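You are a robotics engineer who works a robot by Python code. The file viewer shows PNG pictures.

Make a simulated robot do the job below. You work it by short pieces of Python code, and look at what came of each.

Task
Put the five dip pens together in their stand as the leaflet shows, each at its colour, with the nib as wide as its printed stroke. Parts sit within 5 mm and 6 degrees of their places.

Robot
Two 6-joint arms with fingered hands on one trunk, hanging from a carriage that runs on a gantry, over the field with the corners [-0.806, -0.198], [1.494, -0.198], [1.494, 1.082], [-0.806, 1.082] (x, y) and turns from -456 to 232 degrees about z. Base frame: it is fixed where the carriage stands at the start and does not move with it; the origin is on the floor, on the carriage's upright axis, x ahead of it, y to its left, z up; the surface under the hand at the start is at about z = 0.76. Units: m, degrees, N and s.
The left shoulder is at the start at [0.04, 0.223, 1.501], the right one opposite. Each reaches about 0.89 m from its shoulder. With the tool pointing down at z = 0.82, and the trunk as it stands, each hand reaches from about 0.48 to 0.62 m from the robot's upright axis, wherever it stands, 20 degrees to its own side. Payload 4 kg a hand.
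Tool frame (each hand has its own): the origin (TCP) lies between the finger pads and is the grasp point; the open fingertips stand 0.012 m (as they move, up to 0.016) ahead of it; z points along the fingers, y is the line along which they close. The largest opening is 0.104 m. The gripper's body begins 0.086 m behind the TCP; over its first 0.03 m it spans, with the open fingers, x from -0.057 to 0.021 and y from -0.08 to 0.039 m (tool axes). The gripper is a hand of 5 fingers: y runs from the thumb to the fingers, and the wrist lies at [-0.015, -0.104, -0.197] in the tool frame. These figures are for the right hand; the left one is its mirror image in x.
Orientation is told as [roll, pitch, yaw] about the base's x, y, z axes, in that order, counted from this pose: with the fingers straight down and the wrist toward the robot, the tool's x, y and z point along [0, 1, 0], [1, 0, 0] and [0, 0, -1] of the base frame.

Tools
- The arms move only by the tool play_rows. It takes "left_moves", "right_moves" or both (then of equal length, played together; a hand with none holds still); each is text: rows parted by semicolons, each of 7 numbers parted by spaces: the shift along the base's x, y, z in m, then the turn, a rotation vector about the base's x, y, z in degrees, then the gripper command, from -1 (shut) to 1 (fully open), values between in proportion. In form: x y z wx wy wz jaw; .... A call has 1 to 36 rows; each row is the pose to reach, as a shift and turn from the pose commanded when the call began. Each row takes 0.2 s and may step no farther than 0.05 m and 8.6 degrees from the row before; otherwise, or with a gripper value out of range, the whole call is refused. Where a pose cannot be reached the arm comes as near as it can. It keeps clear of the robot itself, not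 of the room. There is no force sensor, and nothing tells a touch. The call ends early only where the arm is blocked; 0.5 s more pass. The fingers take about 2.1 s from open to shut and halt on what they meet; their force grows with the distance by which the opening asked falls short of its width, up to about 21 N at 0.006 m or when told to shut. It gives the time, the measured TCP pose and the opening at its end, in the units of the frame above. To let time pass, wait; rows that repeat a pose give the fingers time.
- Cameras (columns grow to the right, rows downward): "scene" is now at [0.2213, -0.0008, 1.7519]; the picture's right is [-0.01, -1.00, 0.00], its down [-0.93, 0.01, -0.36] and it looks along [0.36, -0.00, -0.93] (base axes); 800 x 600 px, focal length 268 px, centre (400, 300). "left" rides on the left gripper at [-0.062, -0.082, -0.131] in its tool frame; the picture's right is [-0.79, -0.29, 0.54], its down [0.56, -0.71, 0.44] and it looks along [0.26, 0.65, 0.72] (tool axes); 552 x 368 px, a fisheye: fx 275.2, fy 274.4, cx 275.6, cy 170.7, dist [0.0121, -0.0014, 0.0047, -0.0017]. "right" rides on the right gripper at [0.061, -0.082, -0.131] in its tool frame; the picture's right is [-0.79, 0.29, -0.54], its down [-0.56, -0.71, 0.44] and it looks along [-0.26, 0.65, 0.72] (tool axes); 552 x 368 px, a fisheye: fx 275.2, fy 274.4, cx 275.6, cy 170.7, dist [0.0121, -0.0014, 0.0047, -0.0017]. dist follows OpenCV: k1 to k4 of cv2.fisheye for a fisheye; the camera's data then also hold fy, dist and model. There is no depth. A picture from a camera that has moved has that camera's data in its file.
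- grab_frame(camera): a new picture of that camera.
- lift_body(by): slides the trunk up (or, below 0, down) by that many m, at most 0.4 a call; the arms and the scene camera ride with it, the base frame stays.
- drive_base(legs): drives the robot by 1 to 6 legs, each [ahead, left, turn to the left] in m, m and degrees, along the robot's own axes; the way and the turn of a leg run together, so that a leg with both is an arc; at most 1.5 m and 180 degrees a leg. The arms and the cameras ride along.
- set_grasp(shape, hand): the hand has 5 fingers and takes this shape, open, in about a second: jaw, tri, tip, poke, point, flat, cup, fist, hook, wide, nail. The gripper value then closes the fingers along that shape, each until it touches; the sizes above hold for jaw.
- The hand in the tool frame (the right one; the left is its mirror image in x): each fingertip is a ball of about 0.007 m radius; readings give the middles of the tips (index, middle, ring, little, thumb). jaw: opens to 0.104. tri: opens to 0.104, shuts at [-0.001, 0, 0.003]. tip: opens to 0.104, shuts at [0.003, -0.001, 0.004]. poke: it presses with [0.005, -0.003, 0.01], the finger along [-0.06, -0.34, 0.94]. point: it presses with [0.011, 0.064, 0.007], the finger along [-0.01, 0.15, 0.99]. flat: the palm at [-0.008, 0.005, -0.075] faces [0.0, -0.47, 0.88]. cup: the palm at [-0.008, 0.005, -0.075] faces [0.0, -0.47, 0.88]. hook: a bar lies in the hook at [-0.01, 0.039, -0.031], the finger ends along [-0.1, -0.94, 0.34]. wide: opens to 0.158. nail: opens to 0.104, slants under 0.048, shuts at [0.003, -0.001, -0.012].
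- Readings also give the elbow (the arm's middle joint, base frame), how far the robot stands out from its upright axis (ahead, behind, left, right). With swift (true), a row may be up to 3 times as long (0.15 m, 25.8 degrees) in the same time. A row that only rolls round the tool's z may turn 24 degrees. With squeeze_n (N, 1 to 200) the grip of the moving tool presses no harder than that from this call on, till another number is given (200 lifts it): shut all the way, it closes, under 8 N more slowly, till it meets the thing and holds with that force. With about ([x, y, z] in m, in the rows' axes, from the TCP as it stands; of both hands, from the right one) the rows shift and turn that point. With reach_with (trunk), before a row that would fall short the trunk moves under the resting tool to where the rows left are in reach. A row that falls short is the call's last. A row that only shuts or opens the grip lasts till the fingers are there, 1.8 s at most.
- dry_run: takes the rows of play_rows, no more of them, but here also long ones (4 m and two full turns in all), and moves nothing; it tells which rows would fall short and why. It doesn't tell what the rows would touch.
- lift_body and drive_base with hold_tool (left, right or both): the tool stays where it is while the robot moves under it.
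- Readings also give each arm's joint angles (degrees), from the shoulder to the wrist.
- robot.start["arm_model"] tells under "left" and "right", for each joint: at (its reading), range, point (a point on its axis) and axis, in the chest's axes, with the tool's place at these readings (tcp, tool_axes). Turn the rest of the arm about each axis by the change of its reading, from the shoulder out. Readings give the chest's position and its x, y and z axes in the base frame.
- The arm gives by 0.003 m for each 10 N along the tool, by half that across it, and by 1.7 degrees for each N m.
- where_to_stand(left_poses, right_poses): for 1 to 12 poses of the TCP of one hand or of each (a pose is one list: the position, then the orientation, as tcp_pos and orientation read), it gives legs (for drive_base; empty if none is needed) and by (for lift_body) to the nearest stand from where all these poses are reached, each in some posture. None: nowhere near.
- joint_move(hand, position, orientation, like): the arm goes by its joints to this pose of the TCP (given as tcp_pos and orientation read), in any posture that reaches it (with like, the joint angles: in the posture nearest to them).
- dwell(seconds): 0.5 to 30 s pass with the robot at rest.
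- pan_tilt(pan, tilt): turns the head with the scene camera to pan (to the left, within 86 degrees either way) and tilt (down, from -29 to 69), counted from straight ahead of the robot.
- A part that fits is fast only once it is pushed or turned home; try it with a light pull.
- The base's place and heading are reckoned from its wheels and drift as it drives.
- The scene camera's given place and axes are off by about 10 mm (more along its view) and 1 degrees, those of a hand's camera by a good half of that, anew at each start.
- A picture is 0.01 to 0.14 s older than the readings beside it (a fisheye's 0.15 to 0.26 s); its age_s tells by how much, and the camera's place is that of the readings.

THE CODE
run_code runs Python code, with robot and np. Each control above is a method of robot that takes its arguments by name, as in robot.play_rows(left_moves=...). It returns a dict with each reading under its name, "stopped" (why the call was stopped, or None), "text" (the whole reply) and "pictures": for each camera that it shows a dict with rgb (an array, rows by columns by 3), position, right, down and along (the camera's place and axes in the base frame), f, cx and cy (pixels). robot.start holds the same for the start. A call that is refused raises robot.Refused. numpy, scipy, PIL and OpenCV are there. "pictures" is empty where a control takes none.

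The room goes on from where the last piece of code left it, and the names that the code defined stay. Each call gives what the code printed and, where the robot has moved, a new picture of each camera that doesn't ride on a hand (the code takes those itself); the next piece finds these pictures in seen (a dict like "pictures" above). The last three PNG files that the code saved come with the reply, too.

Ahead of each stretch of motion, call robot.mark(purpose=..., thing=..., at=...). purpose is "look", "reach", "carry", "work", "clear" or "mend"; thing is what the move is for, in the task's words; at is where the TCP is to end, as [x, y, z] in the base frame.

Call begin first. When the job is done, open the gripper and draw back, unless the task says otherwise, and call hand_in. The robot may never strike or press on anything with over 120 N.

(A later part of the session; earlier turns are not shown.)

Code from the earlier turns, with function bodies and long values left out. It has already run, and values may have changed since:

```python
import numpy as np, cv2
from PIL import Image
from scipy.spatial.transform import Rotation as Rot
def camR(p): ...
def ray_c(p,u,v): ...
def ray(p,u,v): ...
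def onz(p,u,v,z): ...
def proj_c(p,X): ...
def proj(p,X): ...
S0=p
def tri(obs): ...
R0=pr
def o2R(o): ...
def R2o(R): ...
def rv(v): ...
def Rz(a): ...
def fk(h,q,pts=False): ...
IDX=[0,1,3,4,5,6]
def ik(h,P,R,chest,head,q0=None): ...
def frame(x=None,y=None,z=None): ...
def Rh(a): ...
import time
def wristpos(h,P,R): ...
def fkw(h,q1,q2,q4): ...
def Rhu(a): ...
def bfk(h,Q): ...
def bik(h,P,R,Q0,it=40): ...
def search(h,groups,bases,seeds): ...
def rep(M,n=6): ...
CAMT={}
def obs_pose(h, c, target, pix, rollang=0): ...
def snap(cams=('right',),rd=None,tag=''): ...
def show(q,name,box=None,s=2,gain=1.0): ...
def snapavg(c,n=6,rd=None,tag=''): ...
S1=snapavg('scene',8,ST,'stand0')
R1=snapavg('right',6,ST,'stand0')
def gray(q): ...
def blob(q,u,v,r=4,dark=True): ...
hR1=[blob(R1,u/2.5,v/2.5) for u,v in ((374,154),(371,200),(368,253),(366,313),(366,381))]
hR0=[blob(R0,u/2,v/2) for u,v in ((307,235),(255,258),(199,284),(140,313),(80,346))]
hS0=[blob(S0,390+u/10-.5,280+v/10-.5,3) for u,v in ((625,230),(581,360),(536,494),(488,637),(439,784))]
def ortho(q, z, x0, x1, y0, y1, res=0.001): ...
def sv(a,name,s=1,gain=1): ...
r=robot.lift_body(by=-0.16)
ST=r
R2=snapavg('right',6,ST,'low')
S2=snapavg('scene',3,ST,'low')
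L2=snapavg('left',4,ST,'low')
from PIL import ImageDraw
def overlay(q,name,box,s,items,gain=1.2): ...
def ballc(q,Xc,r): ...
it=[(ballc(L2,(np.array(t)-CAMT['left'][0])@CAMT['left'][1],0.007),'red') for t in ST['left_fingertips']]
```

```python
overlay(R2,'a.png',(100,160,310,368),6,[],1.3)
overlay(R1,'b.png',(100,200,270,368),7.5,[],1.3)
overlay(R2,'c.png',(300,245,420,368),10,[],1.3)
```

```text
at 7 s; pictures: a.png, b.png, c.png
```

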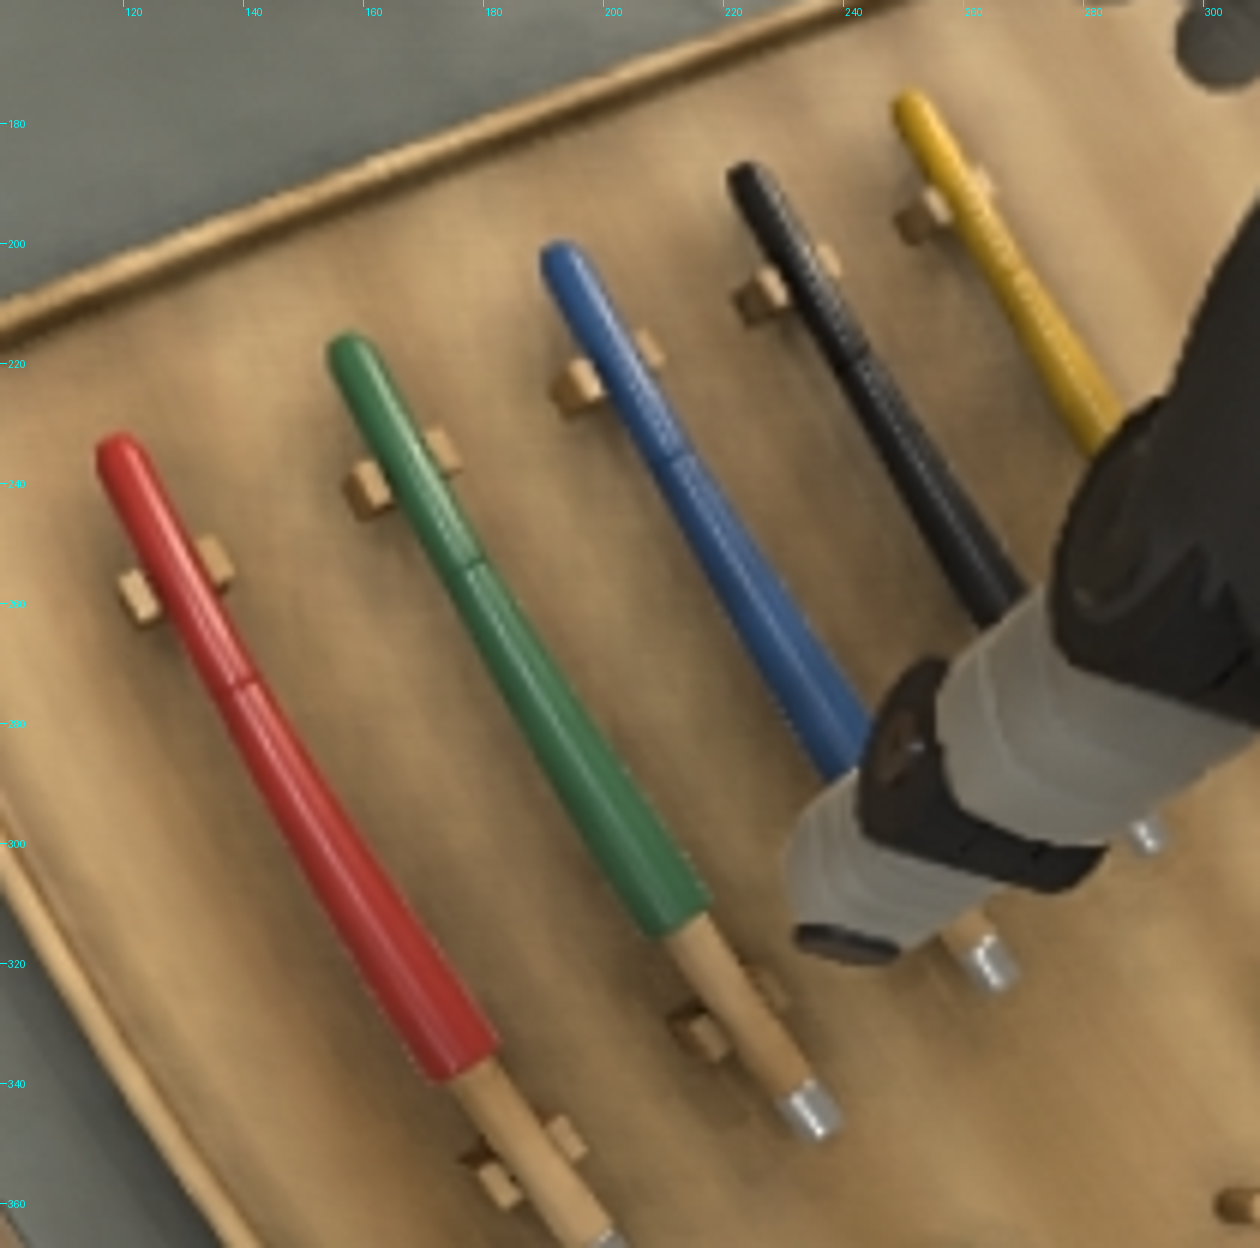

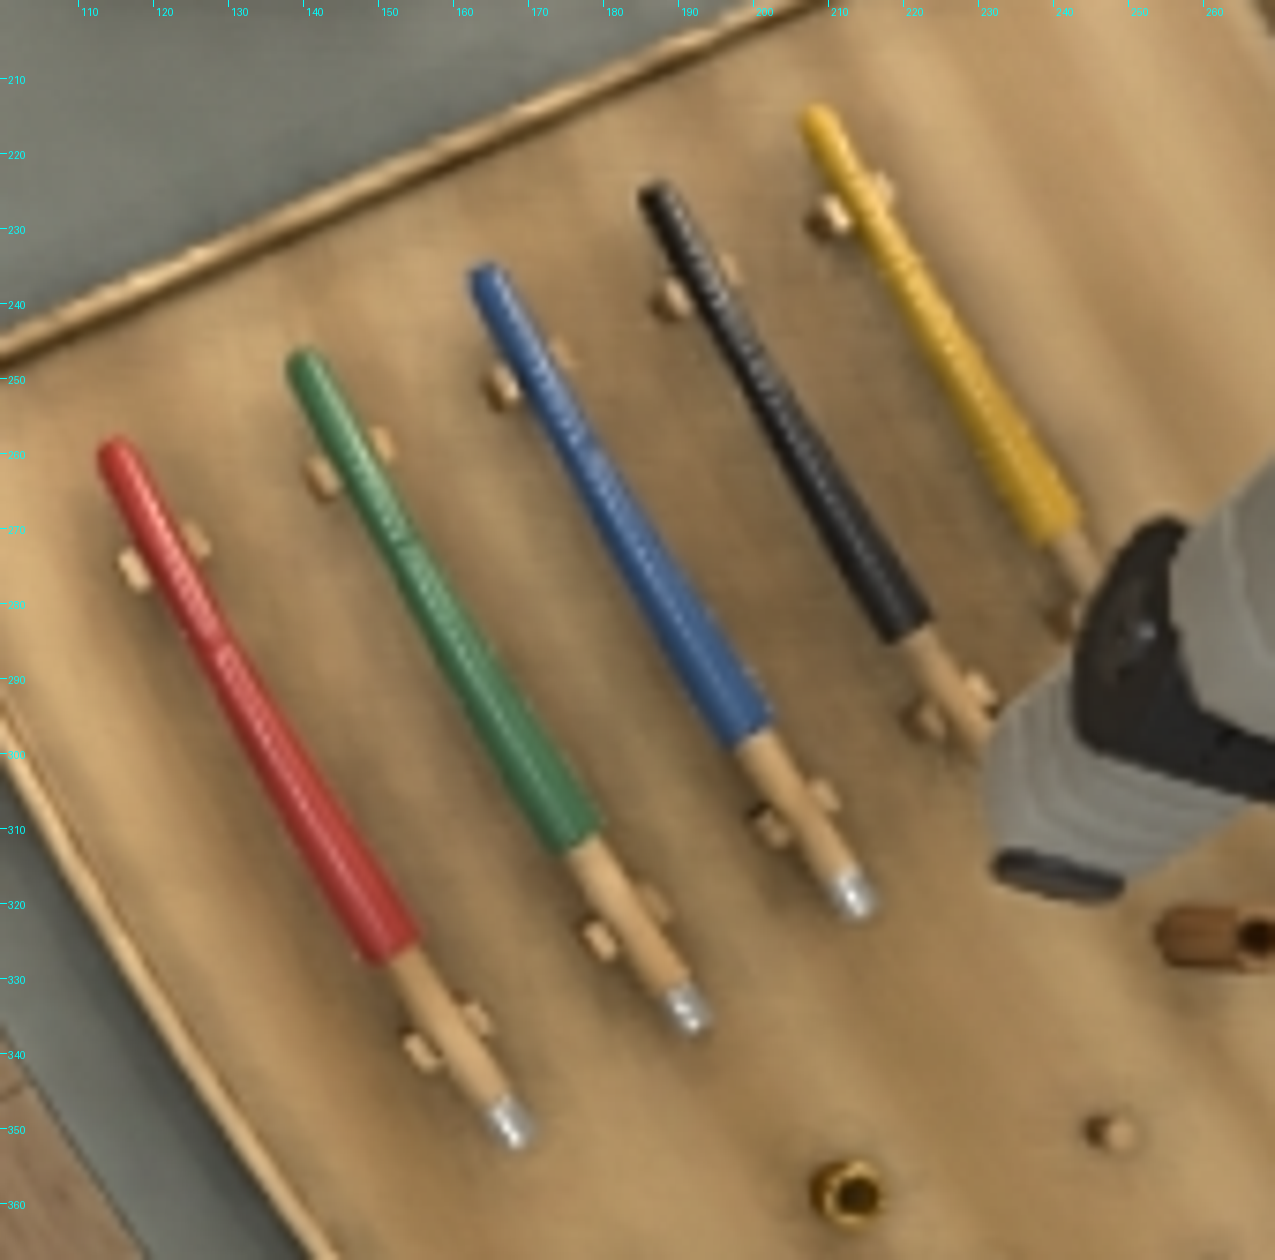

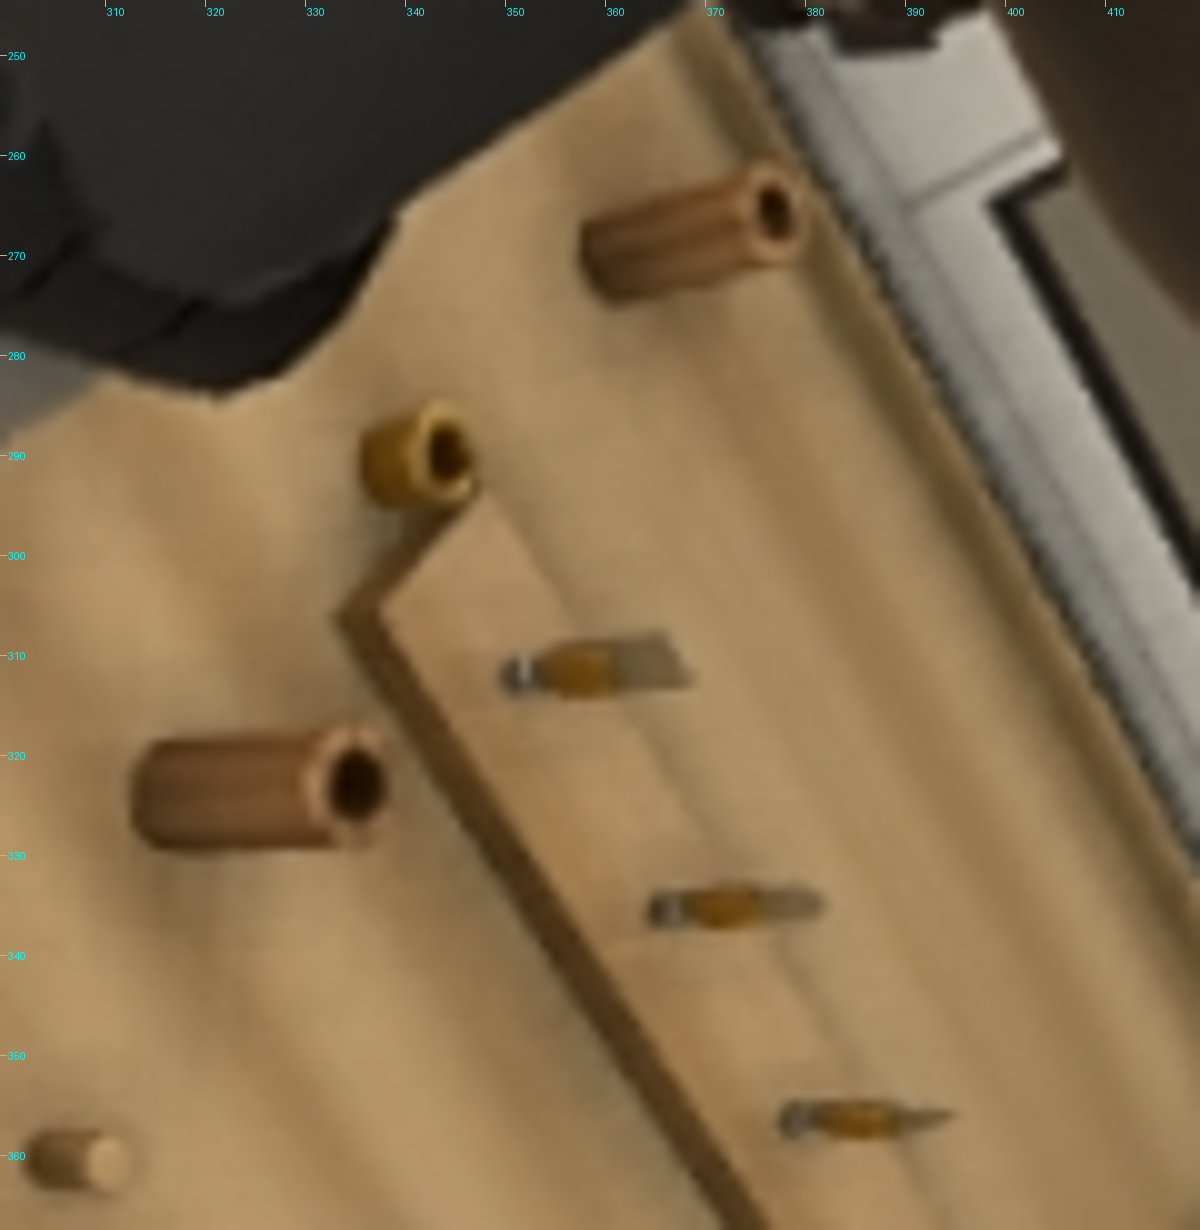

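```python
def px(X,Y,box,s): return (X/s+box[0]-.5,Y/s+box[1]-.5)
A=lambda X,Y:(R2,*px(X,Y,(100,160),6));B=lambda X,Y:(R1,*px(X,Y,(100,200),7.5))
for n,a,b in [('red tail',A(115,434),B(110,438)),('red sh',A(470,1062),B(395,958)),('green tail',A(345,334),B(298,348)),('green sh',A(682,925),B(580,845)),('green top',A(826,1132),B(697,1030)),('blue tail',A(553,242),B(482,264)),('blue top',A(1003,987),B(864,915)),('black tail',A(740,164),B(650,182)),('yellow tail',A(905,90),B(812,104))]:
    print(n,tri([a,b]))
hR2=[blob(R2,u/2.5,v/2.5,5) for u,v in ((430,37),(428,86),(427,146),(427,221))]
for a,b in zip(hR1[1:],hR2): print(tri([(R1,*a),(R2,*b)]))
CH=np.array([0.313,0.4165,1.341]);HD=-57.25
def armpts(h,P,R,q0=None):
    q,e,m=ik(h,P,R,CH,HD,q0=q0);J=fk(h,q,True)[2];return q,e,m,[CH+Rz(HD)@j for j in J]
def Rpick(b,yaw=-90): return Rz(yaw+90)@rv([0,-b,0])@o2R([0,0,-90])
def Rplace(b,az): return Rz(az-180)@rv([0,90,0])@Rpick(b)
print(Rpick(15),Rplace(15,-90))
for b in (0,15):
  q,e,m,J=armpts('right',[.13,-.17,.775],Rpick(b),[-10,20,0,100,0,-50,30]);print('pick',b,q.round(0),round(e,1),round(m),J[5],J[6])
  q,e,m,J=armpts('right',[.13,-.035,.775],Rpick(b),[-10,20,0,100,0,-50,30]);print('pick',b,q.round(0),round(e,1),round(m),J[5],J[6])
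  for az in (-150,-130,-110,-90,-70):
    for P in ([.57,-.233,.86],[.365,-.151,.86]):
        q,e,m,J=armpts('right',P,Rplace(b,az),[0,0,0,90,-60,-30,-20]);print(b,az,P[0],q.round(0),round(e,1),round(m),J[5],J[6])
```

```text
red tail (array([ 0.2275, -0.0359,  0.7776]), [array([ 0.1, -0.7]), array([-0. ,  0.5])])
red sh (array([ 0.1147, -0.0349,  0.7844]), [array([0.4, 0.6]), array([-0.2, -0.4])])
green tail (array([ 0.2288, -0.081 ,  0.7726]), [array([ 0. , -0.6]), array([-0. ,  0.4])])
green sh (array([ 0.113 , -0.0809,  0.7735]), [array([ 0.4, -0.5]), array([-0.3,  0.3])])
green top (array([ 0.0684, -0.0801,  0.7759]), [array([ 0.3, -0. ]), array([-0.2,  0. ])])
blue tail (array([ 0.2295, -0.1266,  0.7699]), [array([ 0.4, -0.2]), array([-0.3,  0.2])])
blue top (array([ 0.0679, -0.1254,  0.7734]), [array([ 0.3, -0.3]), array([-0.2,  0.2])])
black tail (array([ 0.2299, -0.1714,  0.7695]), [array([ 0.1, -0.4]), array([-0.1,  0.3])])
yellow tail (array([ 0.2303, -0.2165,  0.7711]), [array([ 0.2, -0.3]), array([-0.1,  0.2])])
(array([ 0.5189, -0.214 ,  0.798 ]), [array([-0. ,  0.2]), array([ 0. , -0.3])])
(array([ 0.4672, -0.1935,  0.798 ]), [array([-0.1,  0.2]), array([ 0.1, -0.2])])
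(array([ 0.4154, -0.1727,  0.7984]), [array([-0.1,  0.2]), array([ 0.1, -0.3])])
(array([ 0.3637, -0.152 ,  0.7982]), [array([-0.1,  0.2]), array([ 0.1, -0.3])])
[[ 0.9659  0.      0.2588]
 [ 0.     -1.      0.    ]
 [ 0.2588  0.     -0.9659]] [[-0.      1.      0.    ]
 [ 0.2588  0.     -0.9659]
 [-0.9659 -0.     -0.2588]]
pick 0 [-14.  25.   0.  94.  -2. -50.  46.] 0.0 48 [ 0.115  -0.0655  0.9722] [ 0.115  -0.0986  0.9283]
pick 0 [-34.  17.   0. 110. -16. -48.  53.] 0.0 32 [0.115  0.0695 0.9722] [0.115  0.0364 0.9283]
0 -150 0.57 [  44.  -19.    0.    2. -116.  -67.   45.] 81.6 0 [ 0.599  -0.0039  0.947 ] [ 0.5905 -0.0574  0.9379]
0 -150 0.365 [  14.  -14.    0.   40. -119.  -72.   36.] 0.0 9 [0.4835 0.0381 0.875 ] [ 0.4621 -0.0125  0.875 ]
0 -130 0.57 [  41.  -16.    0.    2. -132.  -59.   51.] 42.3 0 [ 0.5718 -0.0014  0.916 ] [ 0.5752 -0.056   0.9108]
0 -130 0.365 [  -0.   -9.    0.   61. -130.  -48.   40.] 0.0 14 [0.4117 0.0672 0.875 ] [0.4088 0.0123 0.875 ]
0 -110 0.57 [  39.  -11.    0.    5. -152.  -51.   63.] 8.2 3 [ 0.5318 -0.0104  0.884 ] [ 0.5489 -0.0627  0.8828]
0 -110 0.365 [  -9.   -0.    0.   74. -146.  -29.   59.] 0.0 18 [0.3342 0.07   0.875 ] [0.3503 0.0175 0.875 ]
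0 -90 0.57 [  23.  -16.    0.   41.    5.   26. -109.] 0.0 7 [ 0.4655 -0.0358  0.875 ] [ 0.4986 -0.0797  0.875 ]
0 -90 0.365 [-12.  -6.   0.  82. -16.  20. -81.] 0.0 17 [0.2605 0.0462 0.875 ] [0.2936 0.0023 0.875 ]
0 -70 0.57 [ 24.  -8.   0.  33. -37.  36. -66.] 0.0 15 [ 0.4044 -0.0834  0.875 ] [ 0.4505 -0.1134  0.875 ]
0 -70 0.365 [-10.   7.   0.  73. -40.  37. -49.] 0.0 30 [ 0.1994 -0.0014  0.875 ] [ 0.2455 -0.0314  0.875 ]
pick 15 [-19.  32.   0.  93.  14. -37.  50.] 0.0 47 [ 0.0645 -0.0655  0.9616] [ 0.0758 -0.0986  0.9192]
pick 15 [-39.  26.   0. 108.  -5. -33.  64.] 0.0 27 [0.0645 0.0695 0.9616] [0.0758 0.0364 0.9192]
15 -150 0.57 [  46.  -20.    0.    2. -106.  -63.   49.] 59.8 0 [ 0.6092 -0.0214  0.972 ] [ 0.5993 -0.0729  0.9554]
15 -150 0.365 [   8.  -16.    0.   57. -106.  -62.   30.] 0.0 7 [0.4744 0.0328 0.9255] [ 0.4542 -0.0171  0.9142]
15 -130 0.57 [  44.  -17.    0.    2. -120.  -54.   52.] 20.1 0 [ 0.5868 -0.0172  0.9424] [ 0.5882 -0.0706  0.9292]
15 -130 0.365 [  -3.  -12.    0.   72. -110.  -38.   27.] 0.0 11 [0.4049 0.0591 0.9255] [0.403  0.0054 0.9142]
15 -110 0.57 [  28.  -13.    0.   31. -133.  -31.   49.] 0.0 10 [ 0.5356 -0.0219  0.9255] [ 0.5522 -0.0731  0.9142]
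15 -110 0.365 [ -10.   -3.    0.   82. -115.  -16.   35.] 0.0 20 [0.3306 0.0601 0.9255] [0.3472 0.0089 0.9142]
15 -90 0.57 [  19.  -16.    0.   58.   10.    1. -106.] 10.4 7 [ 0.4547 -0.0507  0.9192] [ 0.4898 -0.0918  0.9092]
15 -90 0.365 [-13.  -2.   0.  86. -49.   7. -35.] 0.0 21 [0.2605 0.0356 0.9255] [ 0.2936 -0.0068  0.9142]
15 -70 0.57 [ 20.  -5.   0.  45. -67.  23. -26.] 0.0 18 [ 0.408  -0.0934  0.9255] [ 0.4536 -0.1219  0.9142]
15 -70 0.365 [-12.  12.   0.  81. -64.  27. -13.] 0.0 35 [ 0.203  -0.0114  0.9255] [ 0.2486 -0.0399  0.9142]
at 7 s; pictures: none, as the robot has not moved
```

```python
from scipy.spatial.transform import Slerp
def trace(h,poses,q0):
    Q=np.array(q0,float)[IDX][None];out=[]
    for P,R in poses:
        Q,e,m=bik(h,(Rz(HD).T@(np.array(P)-CH))[None],(Rz(HD).T@R)[None],Q,15)
        p_,r_,ax,pt=bfk(h,Q);J=np.concatenate([np.cross(ax,p_[:,None]-pt),0.2*ax],2)[0]
        out.append(np.r_[Q[0],e[0]*1000,m[0],np.linalg.svd(J)[1][-1]*100,np.sign(np.linalg.det(J))])
    return np.array(out)
def lin(a,b,n):
    sl=Slerp([0,1],Rot.from_matrix([a[1],b[1]]));return [(np.array(a[0])*(1-t)+np.array(b[0])*t,sl(t).as_matrix()) for t in np.linspace(0,1,n+1)[1:]]
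for b,az,P in ((15,-70,[.57,-.233,.92]),(15,-112,[.57,-.233,.92]),(20,-115,[.365,-.151,.92])):
    T=trace('right',lin(([.13,-.17,.85],Rpick(b)),(P,Rplace(b,az)),14)+lin((P,Rplace(b,az)),(np.array(P)-[0,0,.06],Rplace(b,az)),2),[-19,32,0,93,14,-37,50]);print(b,az);print(T.round(1))
    q=np.zeros(7);q[IDX]=T[-1,:6];p_,r_,ax,pt=bfk('right',T[-1:,:6]);print('j6 axis',Rz(HD)@ax[0,4],[CH+Rz(HD)@j for j in pt[0,2:]])
```

```text
15 -70
[[ -21.1   35.   108.1    8.6  -45.5   50.9    0.    35.9    8.4   -1. ]
 [ -17.4   27.4  108.1    2.6  -45.3   39.3    0.    35.9    8.6   -1. ]
 [ -14.3   20.5  107.4   -2.3  -43.3   27.7    0.    36.6    8.3   -1. ]
 [ -11.6   14.3  106.2   -5.9  -40.1   16.     0.    37.3    7.8   -1. ]
 [  -9.2    8.9  104.5   -8.   -36.3    4.1    0.    31.9    7.1   -1. ]
 [  -7.     4.3  102.6   -8.2  -32.2   -8.5    0.    27.3    6.5   -1. ]
 [  -4.8    0.5  100.7   -6.2  -28.6  -22.4    0.    23.5    5.9   -1. ]
 [  -2.5   -2.6   98.8   -1.6  -25.8  -37.8    0.    20.4    5.6   -1. ]
 [  -0.1   -5.    96.9    5.3  -24.2  -54.7    0.    18.     5.5   -1. ]
 [   2.4   -6.7   95.    13.6  -23.8  -72.1    0.    16.3    5.4   -1. ]
 [   5.3   -7.8   92.7   22.2  -24.6  -89.2    0.    15.2    5.3   -1. ]
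 [   8.4   -8.4   89.7   30.1  -26.1 -105.1    0.    14.6    5.2   -1. ]
 [  12.    -8.8   86.    36.8  -28.2 -119.5    0.    14.2    5.2   -1. ]
 [  16.    -9.1   81.4   42.   -30.7 -132.6    0.    13.9    5.3   -1. ]
 [  16.7   -7.8   75.9   49.7  -27.4 -139.9    0.    15.2    4.5   -1. ]
 [  18.    -6.3   69.6   60.   -24.8 -149.7    0.    16.7    3.7   -1. ]]
j6 axis [-0.3547 -0.2032 -0.9126] [array([0.2515, 0.1695, 1.025 ]), array([0.31  , 0.0913, 0.991 ]), array([ 0.408 , -0.0934,  0.9255]), array([ 0.4536, -0.1219,  0.9142])]
15 -112
[[ -19.2   33.7  108.4    8.3  -50.7   50.9    0.    35.6    8.8   -1. ]
 [ -13.8   24.5  108.3    0.3  -55.    39.9    0.    35.7    9.3   -1. ]
 [  -9.3   15.9  106.9   -8.1  -56.3   29.6    0.    37.1    9.2   -1. ]
 [  -5.6    8.1  104.5  -16.5  -55.2   20.7    0.    31.1    8.7   -1. ]
 [  -2.5    1.4  101.1  -24.8  -52.3   13.5    0.    24.4    8.    -1. ]
 [   0.1   -4.2   97.   -33.2  -48.3    8.2    0.    18.8    7.2   -1. ]
 [   2.5   -8.7   92.2  -41.8  -43.8    5.1    0.    14.3    6.2   -1. ]
 [   4.8  -12.    86.7  -51.   -39.4    4.1    0.    11.     5.4   -1. ]
 [   7.1  -14.3   80.8  -60.9  -35.4    5.3    0.     8.7    4.7   -1. ]
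 [   9.6  -15.8   74.5  -71.6  -32.3    8.2    0.     7.2    4.3   -1. ]
 [  12.3  -16.5   68.   -82.7  -30.1   12.3    0.     6.5    4.2   -1. ]
 [  15.5  -16.8   61.4  -93.8  -28.7   16.8    0.     6.2    4.2   -1. ]
 [  19.2  -16.9   54.4 -104.5  -28.2   21.2    0.     6.1    4.3   -1. ]
 [  23.4  -16.8   46.7 -114.8  -28.5   25.4    0.     6.2    4.4   -1. ]
 [  25.6  -14.9   38.7 -123.   -30.5   36.9    0.     8.1    4.6   -1. ]
 [  29.6  -13.2   27.5 -131.4  -34.3   48.8    0.     9.8    4.    -1. ]]
j6 axis [0.6569 0.0223 0.7536] [array([0.3171, 0.1435, 1.0647]), array([0.372 , 0.1011, 0.988 ]), array([ 0.543 , -0.0208,  0.9255]), array([ 0.5578, -0.0726,  0.9142])]
20 -115
[[-24.7  40.2 108.4  12.4 -42.4  57.8   0.   35.6   7.7  -1. ]
 [-21.9  34.2 110.1   6.4 -47.1  49.3   0.   33.9   8.4  -1. ]
 [-19.2  27.9 111.2   0.2 -50.3  40.2   0.   32.8   8.8  -1. ]
 [-16.8  21.5 111.7  -6.1 -52.   30.9   0.   32.3   8.9  -1. ]
 [-14.8  15.3 111.6 -12.4 -52.1  21.8   0.   32.4   8.7  -1. ]
 [-13.3   9.4 110.9 -18.7 -50.8  13.3   0.   32.4   8.2  -1. ]
 [-12.2   4.1 109.8 -24.8 -48.2   5.5   0.   27.1   7.6  -1. ]
 [-11.4  -0.7 108.4 -30.8 -44.8  -1.4   0.   22.3   6.8  -1. ]
 [-10.9  -4.9 106.6 -36.7 -40.7  -7.3   0.   18.1   6.   -1. ]
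 [-10.6  -8.3 104.5 -42.8 -36.4 -11.9   0.   14.7   5.1  -1. ]
 [-10.4 -11.1 102.1 -49.3 -31.9 -15.2   0.   11.9   4.2  -1. ]
 [-10.3 -13.   99.6 -56.4 -27.7 -17.    0.   10.    3.5  -1. ]
 [-10.2 -14.3  97.  -64.3 -23.7 -17.2   0.    8.7   2.9  -1. ]
 [-10.1 -14.8  94.6 -73.  -20.3 -15.9   0.    8.2   2.5  -1. ]
 [ -9.9 -11.   88.4 -85.7 -19.3   1.7   0.   12.    2.7  -1. ]
 [ -9.1  -7.8  82.3 -97.9 -19.3  17.9   0.   15.2   3.   -1. ]]
j6 axis [ 0.1591 -0.2409  0.9574] [array([0.1732, 0.3077, 0.9995]), array([0.2246, 0.2386, 0.9423]), array([0.3464, 0.0565, 0.9415]), array([0.359 , 0.0051, 0.9265])]
at 7 s; pictures: none, as the robot has not moved
```

```python
HOLE0=np.array([[0.5706,-0.2346,.798],[0.5189,-0.214,.798],[0.4672,-0.1935,.798],[0.4154,-0.1727,.798],[0.3637,-0.152,.798]])
def camq(h,P,R):
    q={k:R2[k] for k in('f','fy','cx','cy','dist','model')};C=R@CAMT[h][1]
    q.update(position=np.array(P)+R@CAMT[h][0],right=C[:,0],down=C[:,1],along=C[:,2]);return q
for c in ((.66,.0,.93),(.64,-.02,.93)):
  for roll in (-20,0,20,40):
    P,R=obs_pose('left',c,(.48,-.2,.86),(440,150),roll);q,e,m,J=armpts('left',P,R,[30,10,0,60,20,-40,0]);cq=camq('left',P,R)
    print(c,roll,P,R2o(R).round(0),q.round(0),round(e,1),round(m),'wrist',J[5]);print('   ',proj(cq,np.r_[HOLE0[[0,4]],HOLE0[[0,4]]+[0,0,.17]]).round(0).tolist())
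for b,az,P in ((15,-70,[.365,-.151,.92]),(15,-60,[.365,-.151,.92]),(20,-75,[.365,-.151,.92]),(20,-75,[.57,-.233,.92])):
    T=trace('right',lin(([.13,-.12,.85],Rpick(b)),(P,Rplace(b,az)),14)+lin((P,Rplace(b,az)),(np.array(P)-[0,0,.06],Rplace(b,az)),2),[-19,32,0,93,14,-37,50]);print(b,az);print(T[[5,9,13,14,15]].round(1))
```

```text
(0.66, 0.0, 0.93) -20 [ 0.643  -0.136   0.8341] [-43. -22. -77.] [ 46.  -6.   0.  21.  82. -46. -63.] 0.9 17 wrist [0.7525 0.0405 0.9185]
    [[335.0, 195.0], [521.0, 219.0], [351.0, 20.0], [562.0, 67.0]]
(0.66, 0.0, 0.93) 0 [ 0.6508 -0.1533  0.8638] [-29. -37. -90.] [ 44.  -5.   0.  28.  86. -49. -81.] 0.0 18 wrist [0.7575 0.0304 0.934 ]
    [[354.0, 228.0], [539.0, 184.0], [316.0, 56.0], [523.0, 25.0]]
(0.66, 0.0, 0.93) 20 [ 0.6492 -0.1637  0.8974] [  -6.  -47. -110.] [ 40.  -6.   0.  40.  86. -53. -94.] 0.0 17 wrist [0.7566 0.0248 0.9523]
    [[383.0, 254.0], [543.0, 144.0], [295.0, 102.0], [474.0, 2.0]]
(0.66, 0.0, 0.93) 40 [ 0.6386 -0.1659  0.931 ] [  23.  -50. -137.] [  36.   -7.    0.   50.   86.  -58. -108.] 0.0 16 wrist [0.7508 0.0236 0.9705]
    [[419.0, 268.0], [533.0, 104.0], [289.0, 151.0], [422.0, -1.0]]
(0.64, -0.02, 0.93) -20 [ 0.6257 -0.154   0.8309] [-42. -21. -77.] [ 46.  -8.   0.  21.  78. -42. -61.] 5.1 15 wrist [0.729  0.0244 0.9245]
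    [[325.0, 199.0], [527.0, 223.0], [337.0, 7.0], [574.0, 58.0]]
(0.64, -0.02, 0.93) 0 [ 0.633  -0.1719  0.8604] [-27. -36. -90.] [ 48.  -8.   0.  22.  86. -45. -83.] 3.7 15 wrist [0.7341 0.0137 0.9395]
    [[346.0, 235.0], [547.0, 185.0], [300.0, 48.0], [530.0, 12.0]]
(0.64, -0.02, 0.93) 20 [ 0.6309 -0.183   0.8938] [  -6.  -46. -110.] [ 45.  -8.   0.  30.  87. -50. -99.] 0.0 15 wrist [0.736  0.0049 0.9546]
    [[377.0, 263.0], [551.0, 142.0], [278.0, 98.0], [475.0, -13.0]]
(0.64, -0.02, 0.93) 40 [ 0.6196 -0.186   0.9271] [  23.  -49. -137.] [  39.   -9.    0.   44.   85.  -55. -111.] 0.0 14 wrist [0.7298 0.0033 0.9727]
    [[416.0, 280.0], [540.0, 100.0], [272.0, 153.0], [419.0, -16.0]]
15 -70
[[ -25.7   15.8  113.   -12.9  -25.5    7.9    0.    31.     5.1   -1. ]
 [ -21.8    9.7  115.2   20.3  -18.3  -62.8    0.    28.8    5.6   -1. ]
 [ -15.4   13.5  114.8   56.7  -28.4 -124.9    0.    29.2    4.7   -1. ]
 [ -14.8   13.4  109.8   64.3  -26.3 -133.5    0.    34.2    4.1   -1. ]
 [ -13.8   13.6  104.2   73.6  -24.8 -143.5    0.    28.5    3.5   -1. ]]
15 -60
[[ -27.2   19.1  112.3   -8.   -19.6    6.1    0.    31.7    4.4   -1. ]
 [ -22.9   18.4  116.1   43.   -16.6  -77.2    0.    27.9    4.1   -1. ]
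 [ -13.8   23.3  112.4   77.4  -32.4 -136.6    0.    31.6    4.2   -1. ]
 [ -12.8   22.2  106.9   83.9  -32.3 -145.5    0.    26.5    4.    -1. ]
 [ -11.4   21.2  100.7   90.7  -32.8 -154.6    0.    17.4    3.9   -1. ]]
20 -75
[[ -25.3   18.2  114.7   -5.9  -29.     7.5    0.    29.3    6.4   -1. ]
 [ -20.6    9.1  116.2   14.7  -24.3  -54.2    0.    27.8    7.    -1. ]
 [ -14.6    8.   116.1   40.6  -32.2 -111.1    0.    27.9    6.1   -1. ]
 [ -14.4    8.   111.3   46.   -28.8 -117.3    0.    31.     5.3   -1. ]
 [ -13.7    8.1  106.2   52.8  -25.9 -124.7    0.    31.1    4.5   -1. ]]
20 -75
[[ -10.2    3.3  107.9   -5.   -36.4   -8.7    0.    26.3    7.6   -1. ]
 [   1.8   -9.    97.2    6.4  -28.9  -63.9    0.    14.     6.2   -1. ]
 [  16.6  -12.6   80.9   26.4  -30.2 -117.5    0.    10.4    5.8   -1. ]
 [  17.1  -11.4   75.7   32.2  -26.1 -122.8    0.    11.6    4.9   -1. ]
 [  18.1  -10.1   69.9   40.1  -22.3 -130.1    0.    12.9    4.1   -1. ]]
at 7 s; pictures: none, as the robot has not moved
```

```python
from scipy.interpolate import CubicSpline
from scipy.spatial.transform import RotationSpline
CMD={h:(np.array(ST[h+'_tcp_pos']),o2R(ST[h+'_orientation'])) for h in('left','right')}
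CMD['right']=(np.array([0.1632,-0.1001,0.9165]),CMD['right'][1]);CMD['left']=(np.array([0.9904,0.1466,0.847]),CMD['left'][1])
JAW={'left':1.0,'right':1.0};HIST=[]
def g_of(w): return float(np.clip(w/0.052-1,-1,1))
def ang(Ra,Rb): return np.degrees(np.linalg.norm(Rot.from_matrix(Ra@Rb.T).as_rotvec()))
def dense(h,wps,rad=0.03):
    # polyline through waypoints, corners rounded, as a dense list of poses
    W=[CMD[h]]+[(np.array(a,float),b) for a,b in wps];D=[W[0]]
    for a,b in zip(W[:-1],W[1:]):
        n=max(2,int(max(np.linalg.norm(a[0]-b[0])/0.002,ang(a[1],b[1])/0.4)));D+=lin(a,b,n)
    Pn=np.array([d[0] for d in D]);Qn=Rot.from_matrix([d[1] for d in D]).as_quat()
    for i in range(1,len(Qn)):
        if Qn[i]@Qn[i-1]<0: Qn[i]*=-1
    k=int(rad/0.002/2)
    if k and len(W)>2:
        for _ in range(2):
            P2,Q2=Pn.copy(),Qn.copy()
            for i in range(len(Pn)):
                w=min(k,i,len(Pn)-1-i);P2[i]=Pn[i-w:i+w+1].mean(0);Q2[i]=Qn[i-w:i+w+1].mean(0)
            Pn,Qn=P2,Q2
    return Pn,Rot.from_quat(Qn)
def plan(h,wps,step=0.04,astep=7.5,n=None,rad=0.03,s0=None,s1=None):
    Pn,Rn=dense(h,wps,rad)
    ds=np.maximum(np.linalg.norm(np.diff(Pn,axis=0),axis=1)/step,np.degrees((Rn[1:]*Rn[:-1].inv()).magnitude())/astep)+1e-9
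    s=np.r_[0,np.cumsum(ds)];L=s[-1]
    s0=0.4 if s0 is None else s0; s1=0.3 if s1 is None else s1
    def prof(n): i=np.arange(n);return np.minimum(1,np.minimum(s0+0.35*i,s1+0.3*(n-1-i)))
    if n is None:
        n=1
        while prof(n).sum()<L: n+=1
    v=prof(n);t=np.cumsum(v)/v.sum()*L;t[-1]=L
    sl=Slerp(s,Rn);return [(np.array([np.interp(x,s,Pn[:,j]) for j in range(3)]),sl(x).as_matrix()) for x in t]
def rows(h,poses,jaw):
    P0,R0_=CMD[h];out=[]
    for (P,R),g in zip(poses,jaw):
        out.append(' '.join(['%.5f'%x for x in P-P0]+['%.3f'%x for x in np.degrees(Rot.from_matrix(R@R0_.T).as_rotvec())]+['%.3f'%g]))
    return '; '.join(out)
def jawlist(h,j,n):
    if j is None: return [JAW[h]]*n
    return list(j) if hasattr(j,'__len__') else [j]*n
def play(right=None,left=None,rj=None,lj=None,dry=False,quiet=False,**kw):
    global ST
    a={};pl_={}
    n=max(len(x) for x in (right,left) if x)
    for h,ps,j in(('right',right,rj),('left',left,lj)):
        if ps: ps=list(ps)+[ps[-1]]*(n-len(ps));jl=jawlist(h,j,n);a[h+'_moves']=rows(h,ps,jl);pl_[h]=(ps[-1],jl[-1])
    if dry: r=robot.dry_run(**a);print(r['text']);return r
    r=robot.play_rows(**a,**kw);ST=r
    for h,(ps,j) in pl_.items():
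        CMD[h]=(np.array(ps[0]),ps[1]);JAW[h]=j
    extra=[l for l in r['text'].split('\n') if l.split(':')[0] not in KNOWN]
    HIST.append(({h:CMD[h] for h in CMD},{k:v for k,v in r.items() if k not in('pictures','text')}))
    if r['stopped'] or extra: print('!!',r['stopped'],extra)
    if not quiet:
        for h in pl_:
            dP=np.array(r[h+'_tcp_pos'])-CMD[h][0];dR=np.degrees(Rot.from_matrix(o2R(r[h+'_orientation'])@CMD[h][1].T).as_rotvec())
            print(h,'n',n,'t',r['clock'],'pos',r[h+'_tcp_pos'],'err mm',(dP*1000).round(1),'deg',dR.round(2),'w',r[h+'_gripper_width'],'q',r[h+'_joint angles'],'chest',r['chest position'])
    return r
KNOWN=set(l.split(':')[0] for l in ST['text'].split('\n'))
def look(cams=('right',),tag='',n=5):
    time.sleep(0.45);out=[]
    for c in cams:
        q=snapavg(c,n if c!='scene' else 2,ST,tag)
        if c!='scene': q['cmd']=CMD[c]
        out.append(q)
    return out
R2['cmd']=CMD['right'];L2['cmd']=CMD['left']
LP=obs_pose('left',(.70,0.0,.93),(.48,-.2,.86),(445,150),0);print(LP[0],R2o(LP[1]))
pL=plan('left',[LP]);pR=plan('right',[([.128,-.171,.845],Rpick(15))],n=len(pL))
play(pR,pL,rj=g_of(0.04),dry=True)
print(trace('left',pL,ST['left_joint angles'])[[0,4,-1]].round(1))
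```

```text
[ 0.6769 -0.1521  0.8643] [-31.1402 -36.876  -92.5308]
left hand would fall short: row 12, 13 (row 12: the arm is stretched; short by 0.023 m and 4.0 degrees; the last pose is in reach with the trunk moved by -0.15 m; with reach_with the robot looks for a place from which the rows are in reach)
left fingertips at the last pose, as now bent (base frame): [[0.664, -0.197, 0.901], [0.681, -0.205, 0.892], [0.701, -0.211, 0.886], [0.731, -0.207, 0.886], [0.678, -0.107, 0.827]]
right fingertips at the last pose, as now bent (base frame): [[0.139, -0.229, 0.845], [0.119, -0.23, 0.838], [0.088, -0.163, 0.891], [0.071, -0.161, 0.894], [0.128, -0.111, 0.843]]
[[ 21.2  18.6  73.7  23.7 -58.2  -7.9   0.   41.6   9.1   1. ]
 [ 21.9  10.4  75.1  39.8 -55.5 -22.3   0.   33.4   8.    1. ]
 [ 51.3  -2.1  16.   91.2 -54.  -85.6  22.  -22.    0.9  -1. ]]
at 7 s; pictures: scene
```

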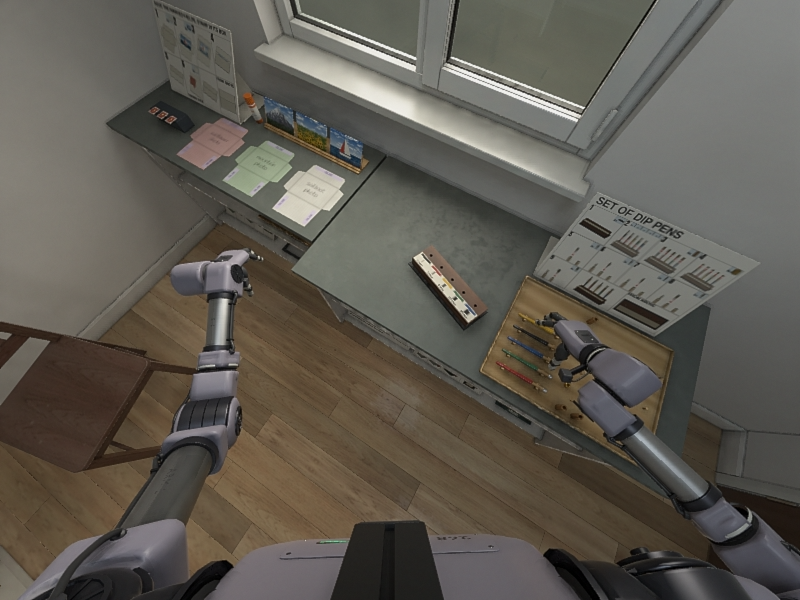

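```python
LP=obs_pose('left',(.675,0.015,.93),(.48,-.2,.85),(445,150),12);print(LP[0],R2o(LP[1]))
print(proj(camq('left',*LP),np.r_[HOLE0[[0,4]],HOLE0[[0,4]]+[0,0,.13]]).round(0).tolist())
pL=plan('left',[LP]);pR=plan('right',[([.128,-.171,.845],Rpick(15))],n=len(pL))
T=trace('left',pL,ST['left_joint angles']);print(T[[0,4,-1]].round(1))
d=play(pR,pL,rj=g_of(0.04),dry=True)
if 'fall short' not in d['text']:
    robot.mark(purpose="reach",thing="black pen holder",at=[.128,-.171,.845])
    play(pR,pL,rj=g_of(0.04))
    R3,L3=look(('right','left'),'hover black')
    print(ST['right_fingertips'])
    show(R3,'a.png',s=2.5,gain=1.1);show(L3,'b.png',s=2.5)
```

```text
[ 0.6687 -0.1445  0.88  ] [-17.6689 -42.6206 -98.6404]
[[376.0, 228.0], [540.0, 154.0], [332.0, 112.0], [511.0, 44.0]]
[[ 20.8  18.5  74.2  23.4 -57.9  -7.9   0.   41.5   9.1   1. ]
 [ 18.8   9.7  79.8  37.  -53.2 -23.2   0.   32.7   8.1   1. ]
 [ 37.8  -4.2  42.2  83.2 -51.7 -82.6   0.   18.8   3.1   1. ]]
every row is in reach
left fingertips at the last pose, as now bent (base frame): [[0.651, -0.185, 0.919], [0.669, -0.194, 0.914], [0.69, -0.199, 0.912], [0.72, -0.194, 0.917], [0.674, -0.103, 0.838]]
right fingertips at the last pose, as now bent (base frame): [[0.139, -0.229, 0.845], [0.119, -0.23, 0.838], [0.088, -0.163, 0.891], [0.071, -0.161, 0.894], [0.128, -0.111, 0.843]]
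!! None ["left joints allow a turn about the tool's z of: [0.0, -30.0]", "right joints allow a turn about the tool's z of: [100.0, -30.0]"]
right n 13 t 9.9 pos [0.1269, -0.171, 0.8438] err mm [-1.1  0.  -1.2] deg [ 0.  -0.   0.1] w 0.04 q [-25.1, 42.5, 0.0, 106.2, 15.8, -42.7, 60.9] chest [0.3133, 0.4167, 1.3411]
left n 13 t 9.9 pos [0.6683, -0.148, 0.8778] err mm [-0.4 -3.5 -2.2] deg [ 0.09 -0.21  0.02] w 0.1037 q [38.6, -4.1, 0.0, 40.5, 83.8, -51.4, -83.8] chest [0.3133, 0.4167, 1.3411]
[[0.0078, 0.0275, 0.004], [-0.0093, 0.0266, 0.0036], [-0.0267, -0.0077, -0.0563], [-0.0417, -0.0102, -0.0608], [-0.0001, -0.0284, 0.0038]]
at 10 s; pictures: scene, a.png, b.png
```

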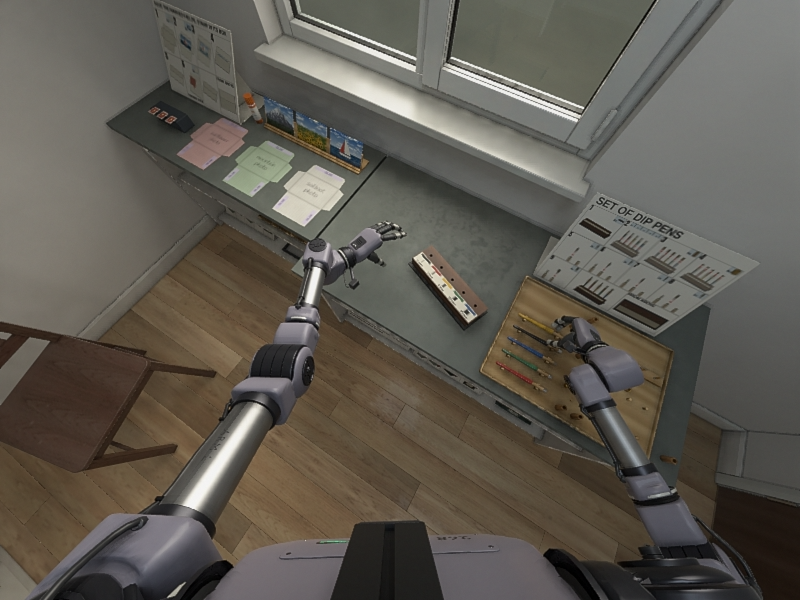

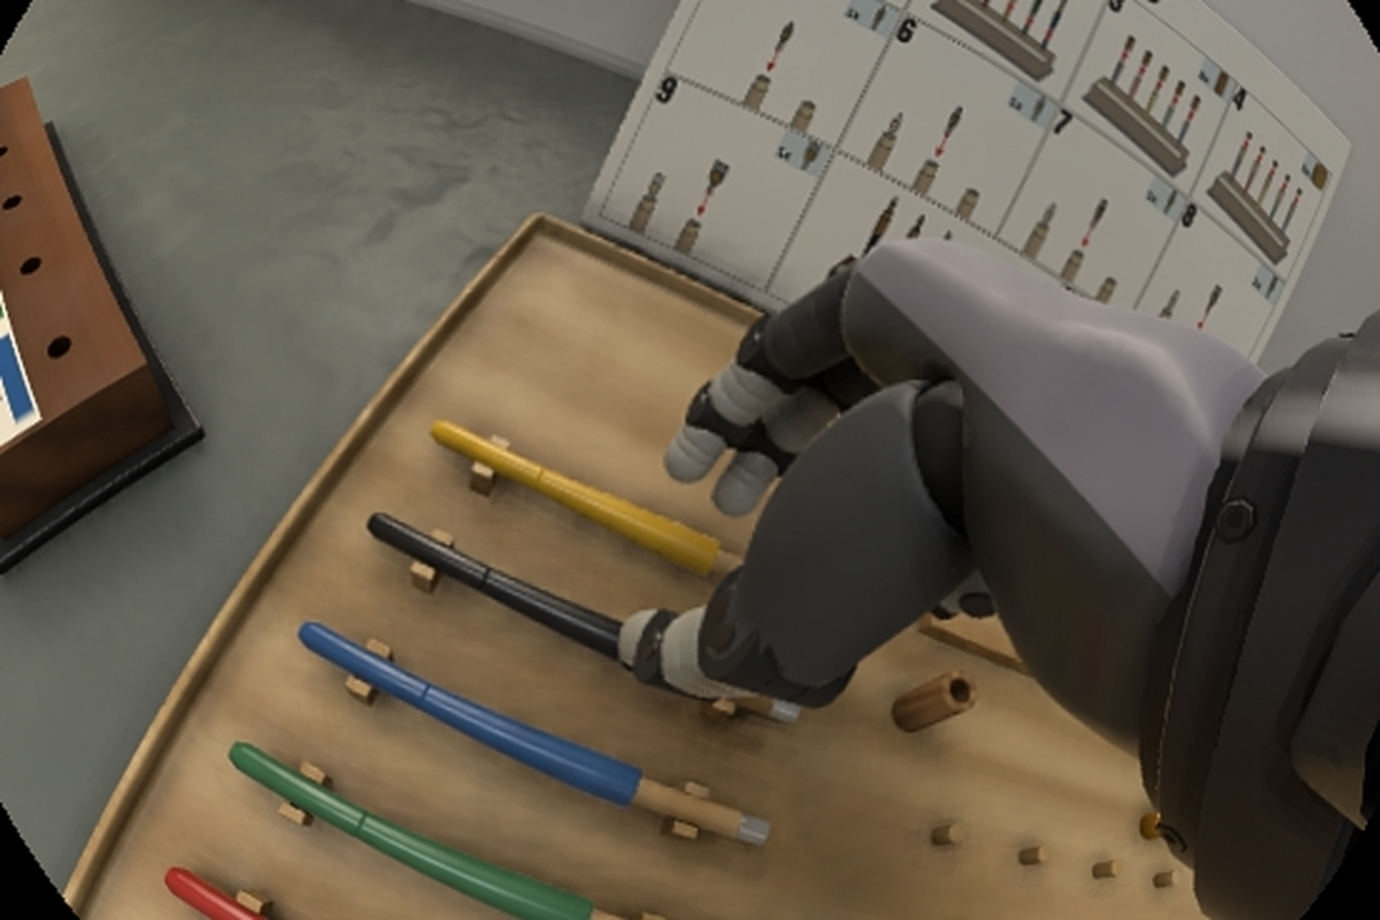

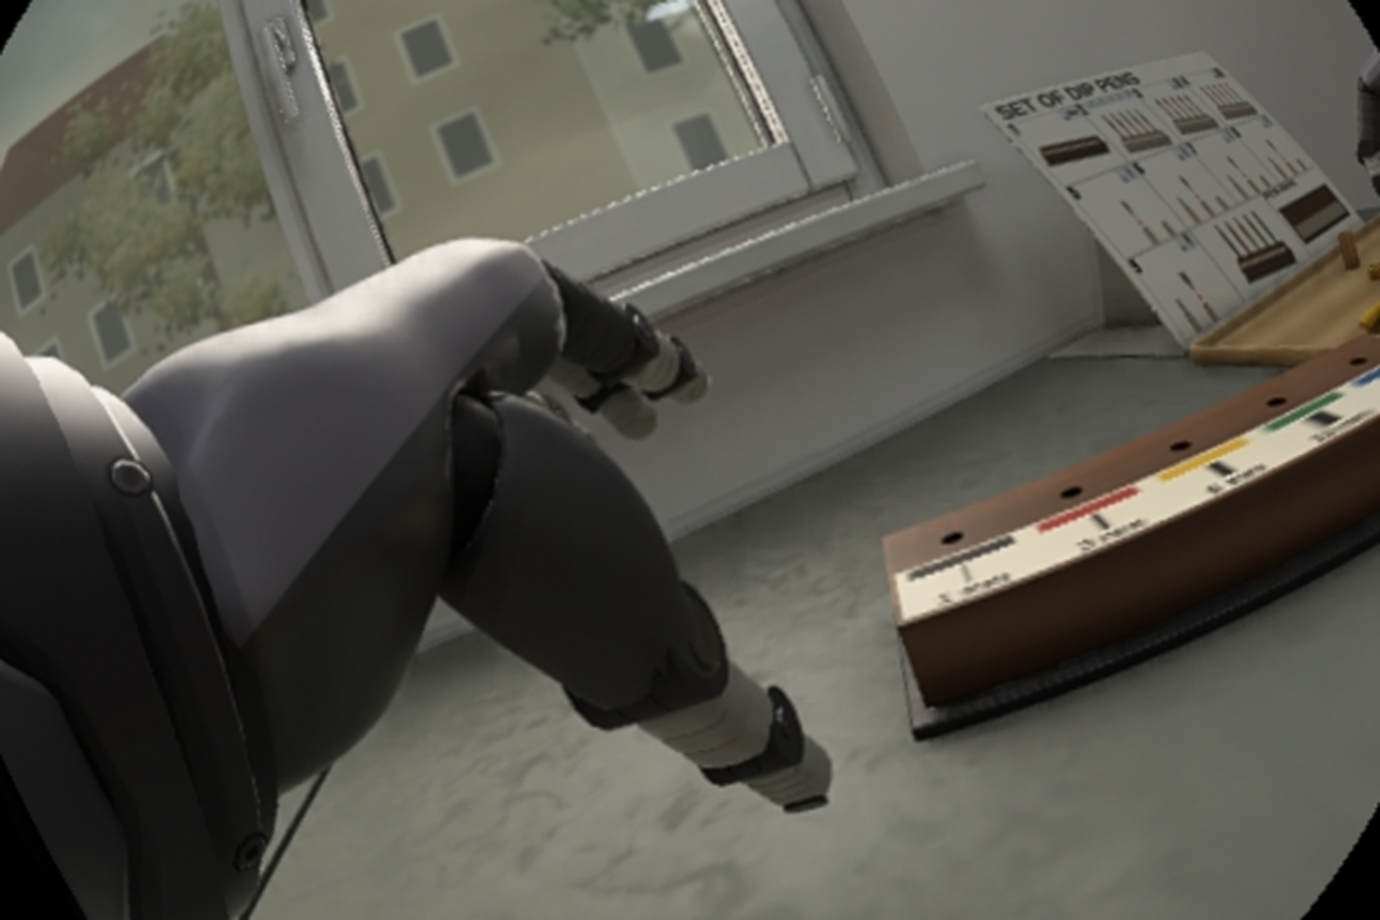

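```python
KNOWN|={"left joints allow a turn about the tool's z of","right joints allow a turn about the tool's z of"}
overlay(R3,'a.png',(230,0,552,140),4.4,[],1.4)
it=[(ballc(R3,(np.array(t)-CAMT['right'][0])@CAMT['right'][1],0.007),'red') for t in ST['right_fingertips']]
overlay(R3,'b.png',(105,150,345,350),6,it,1.3)
S3=look(('scene',),'hover black')[0]
overlay(S3,'c.png',(540,290,700,480),7,[],1.6)
```

```text
at 10 s; pictures: a.png, b.png, c.png
```

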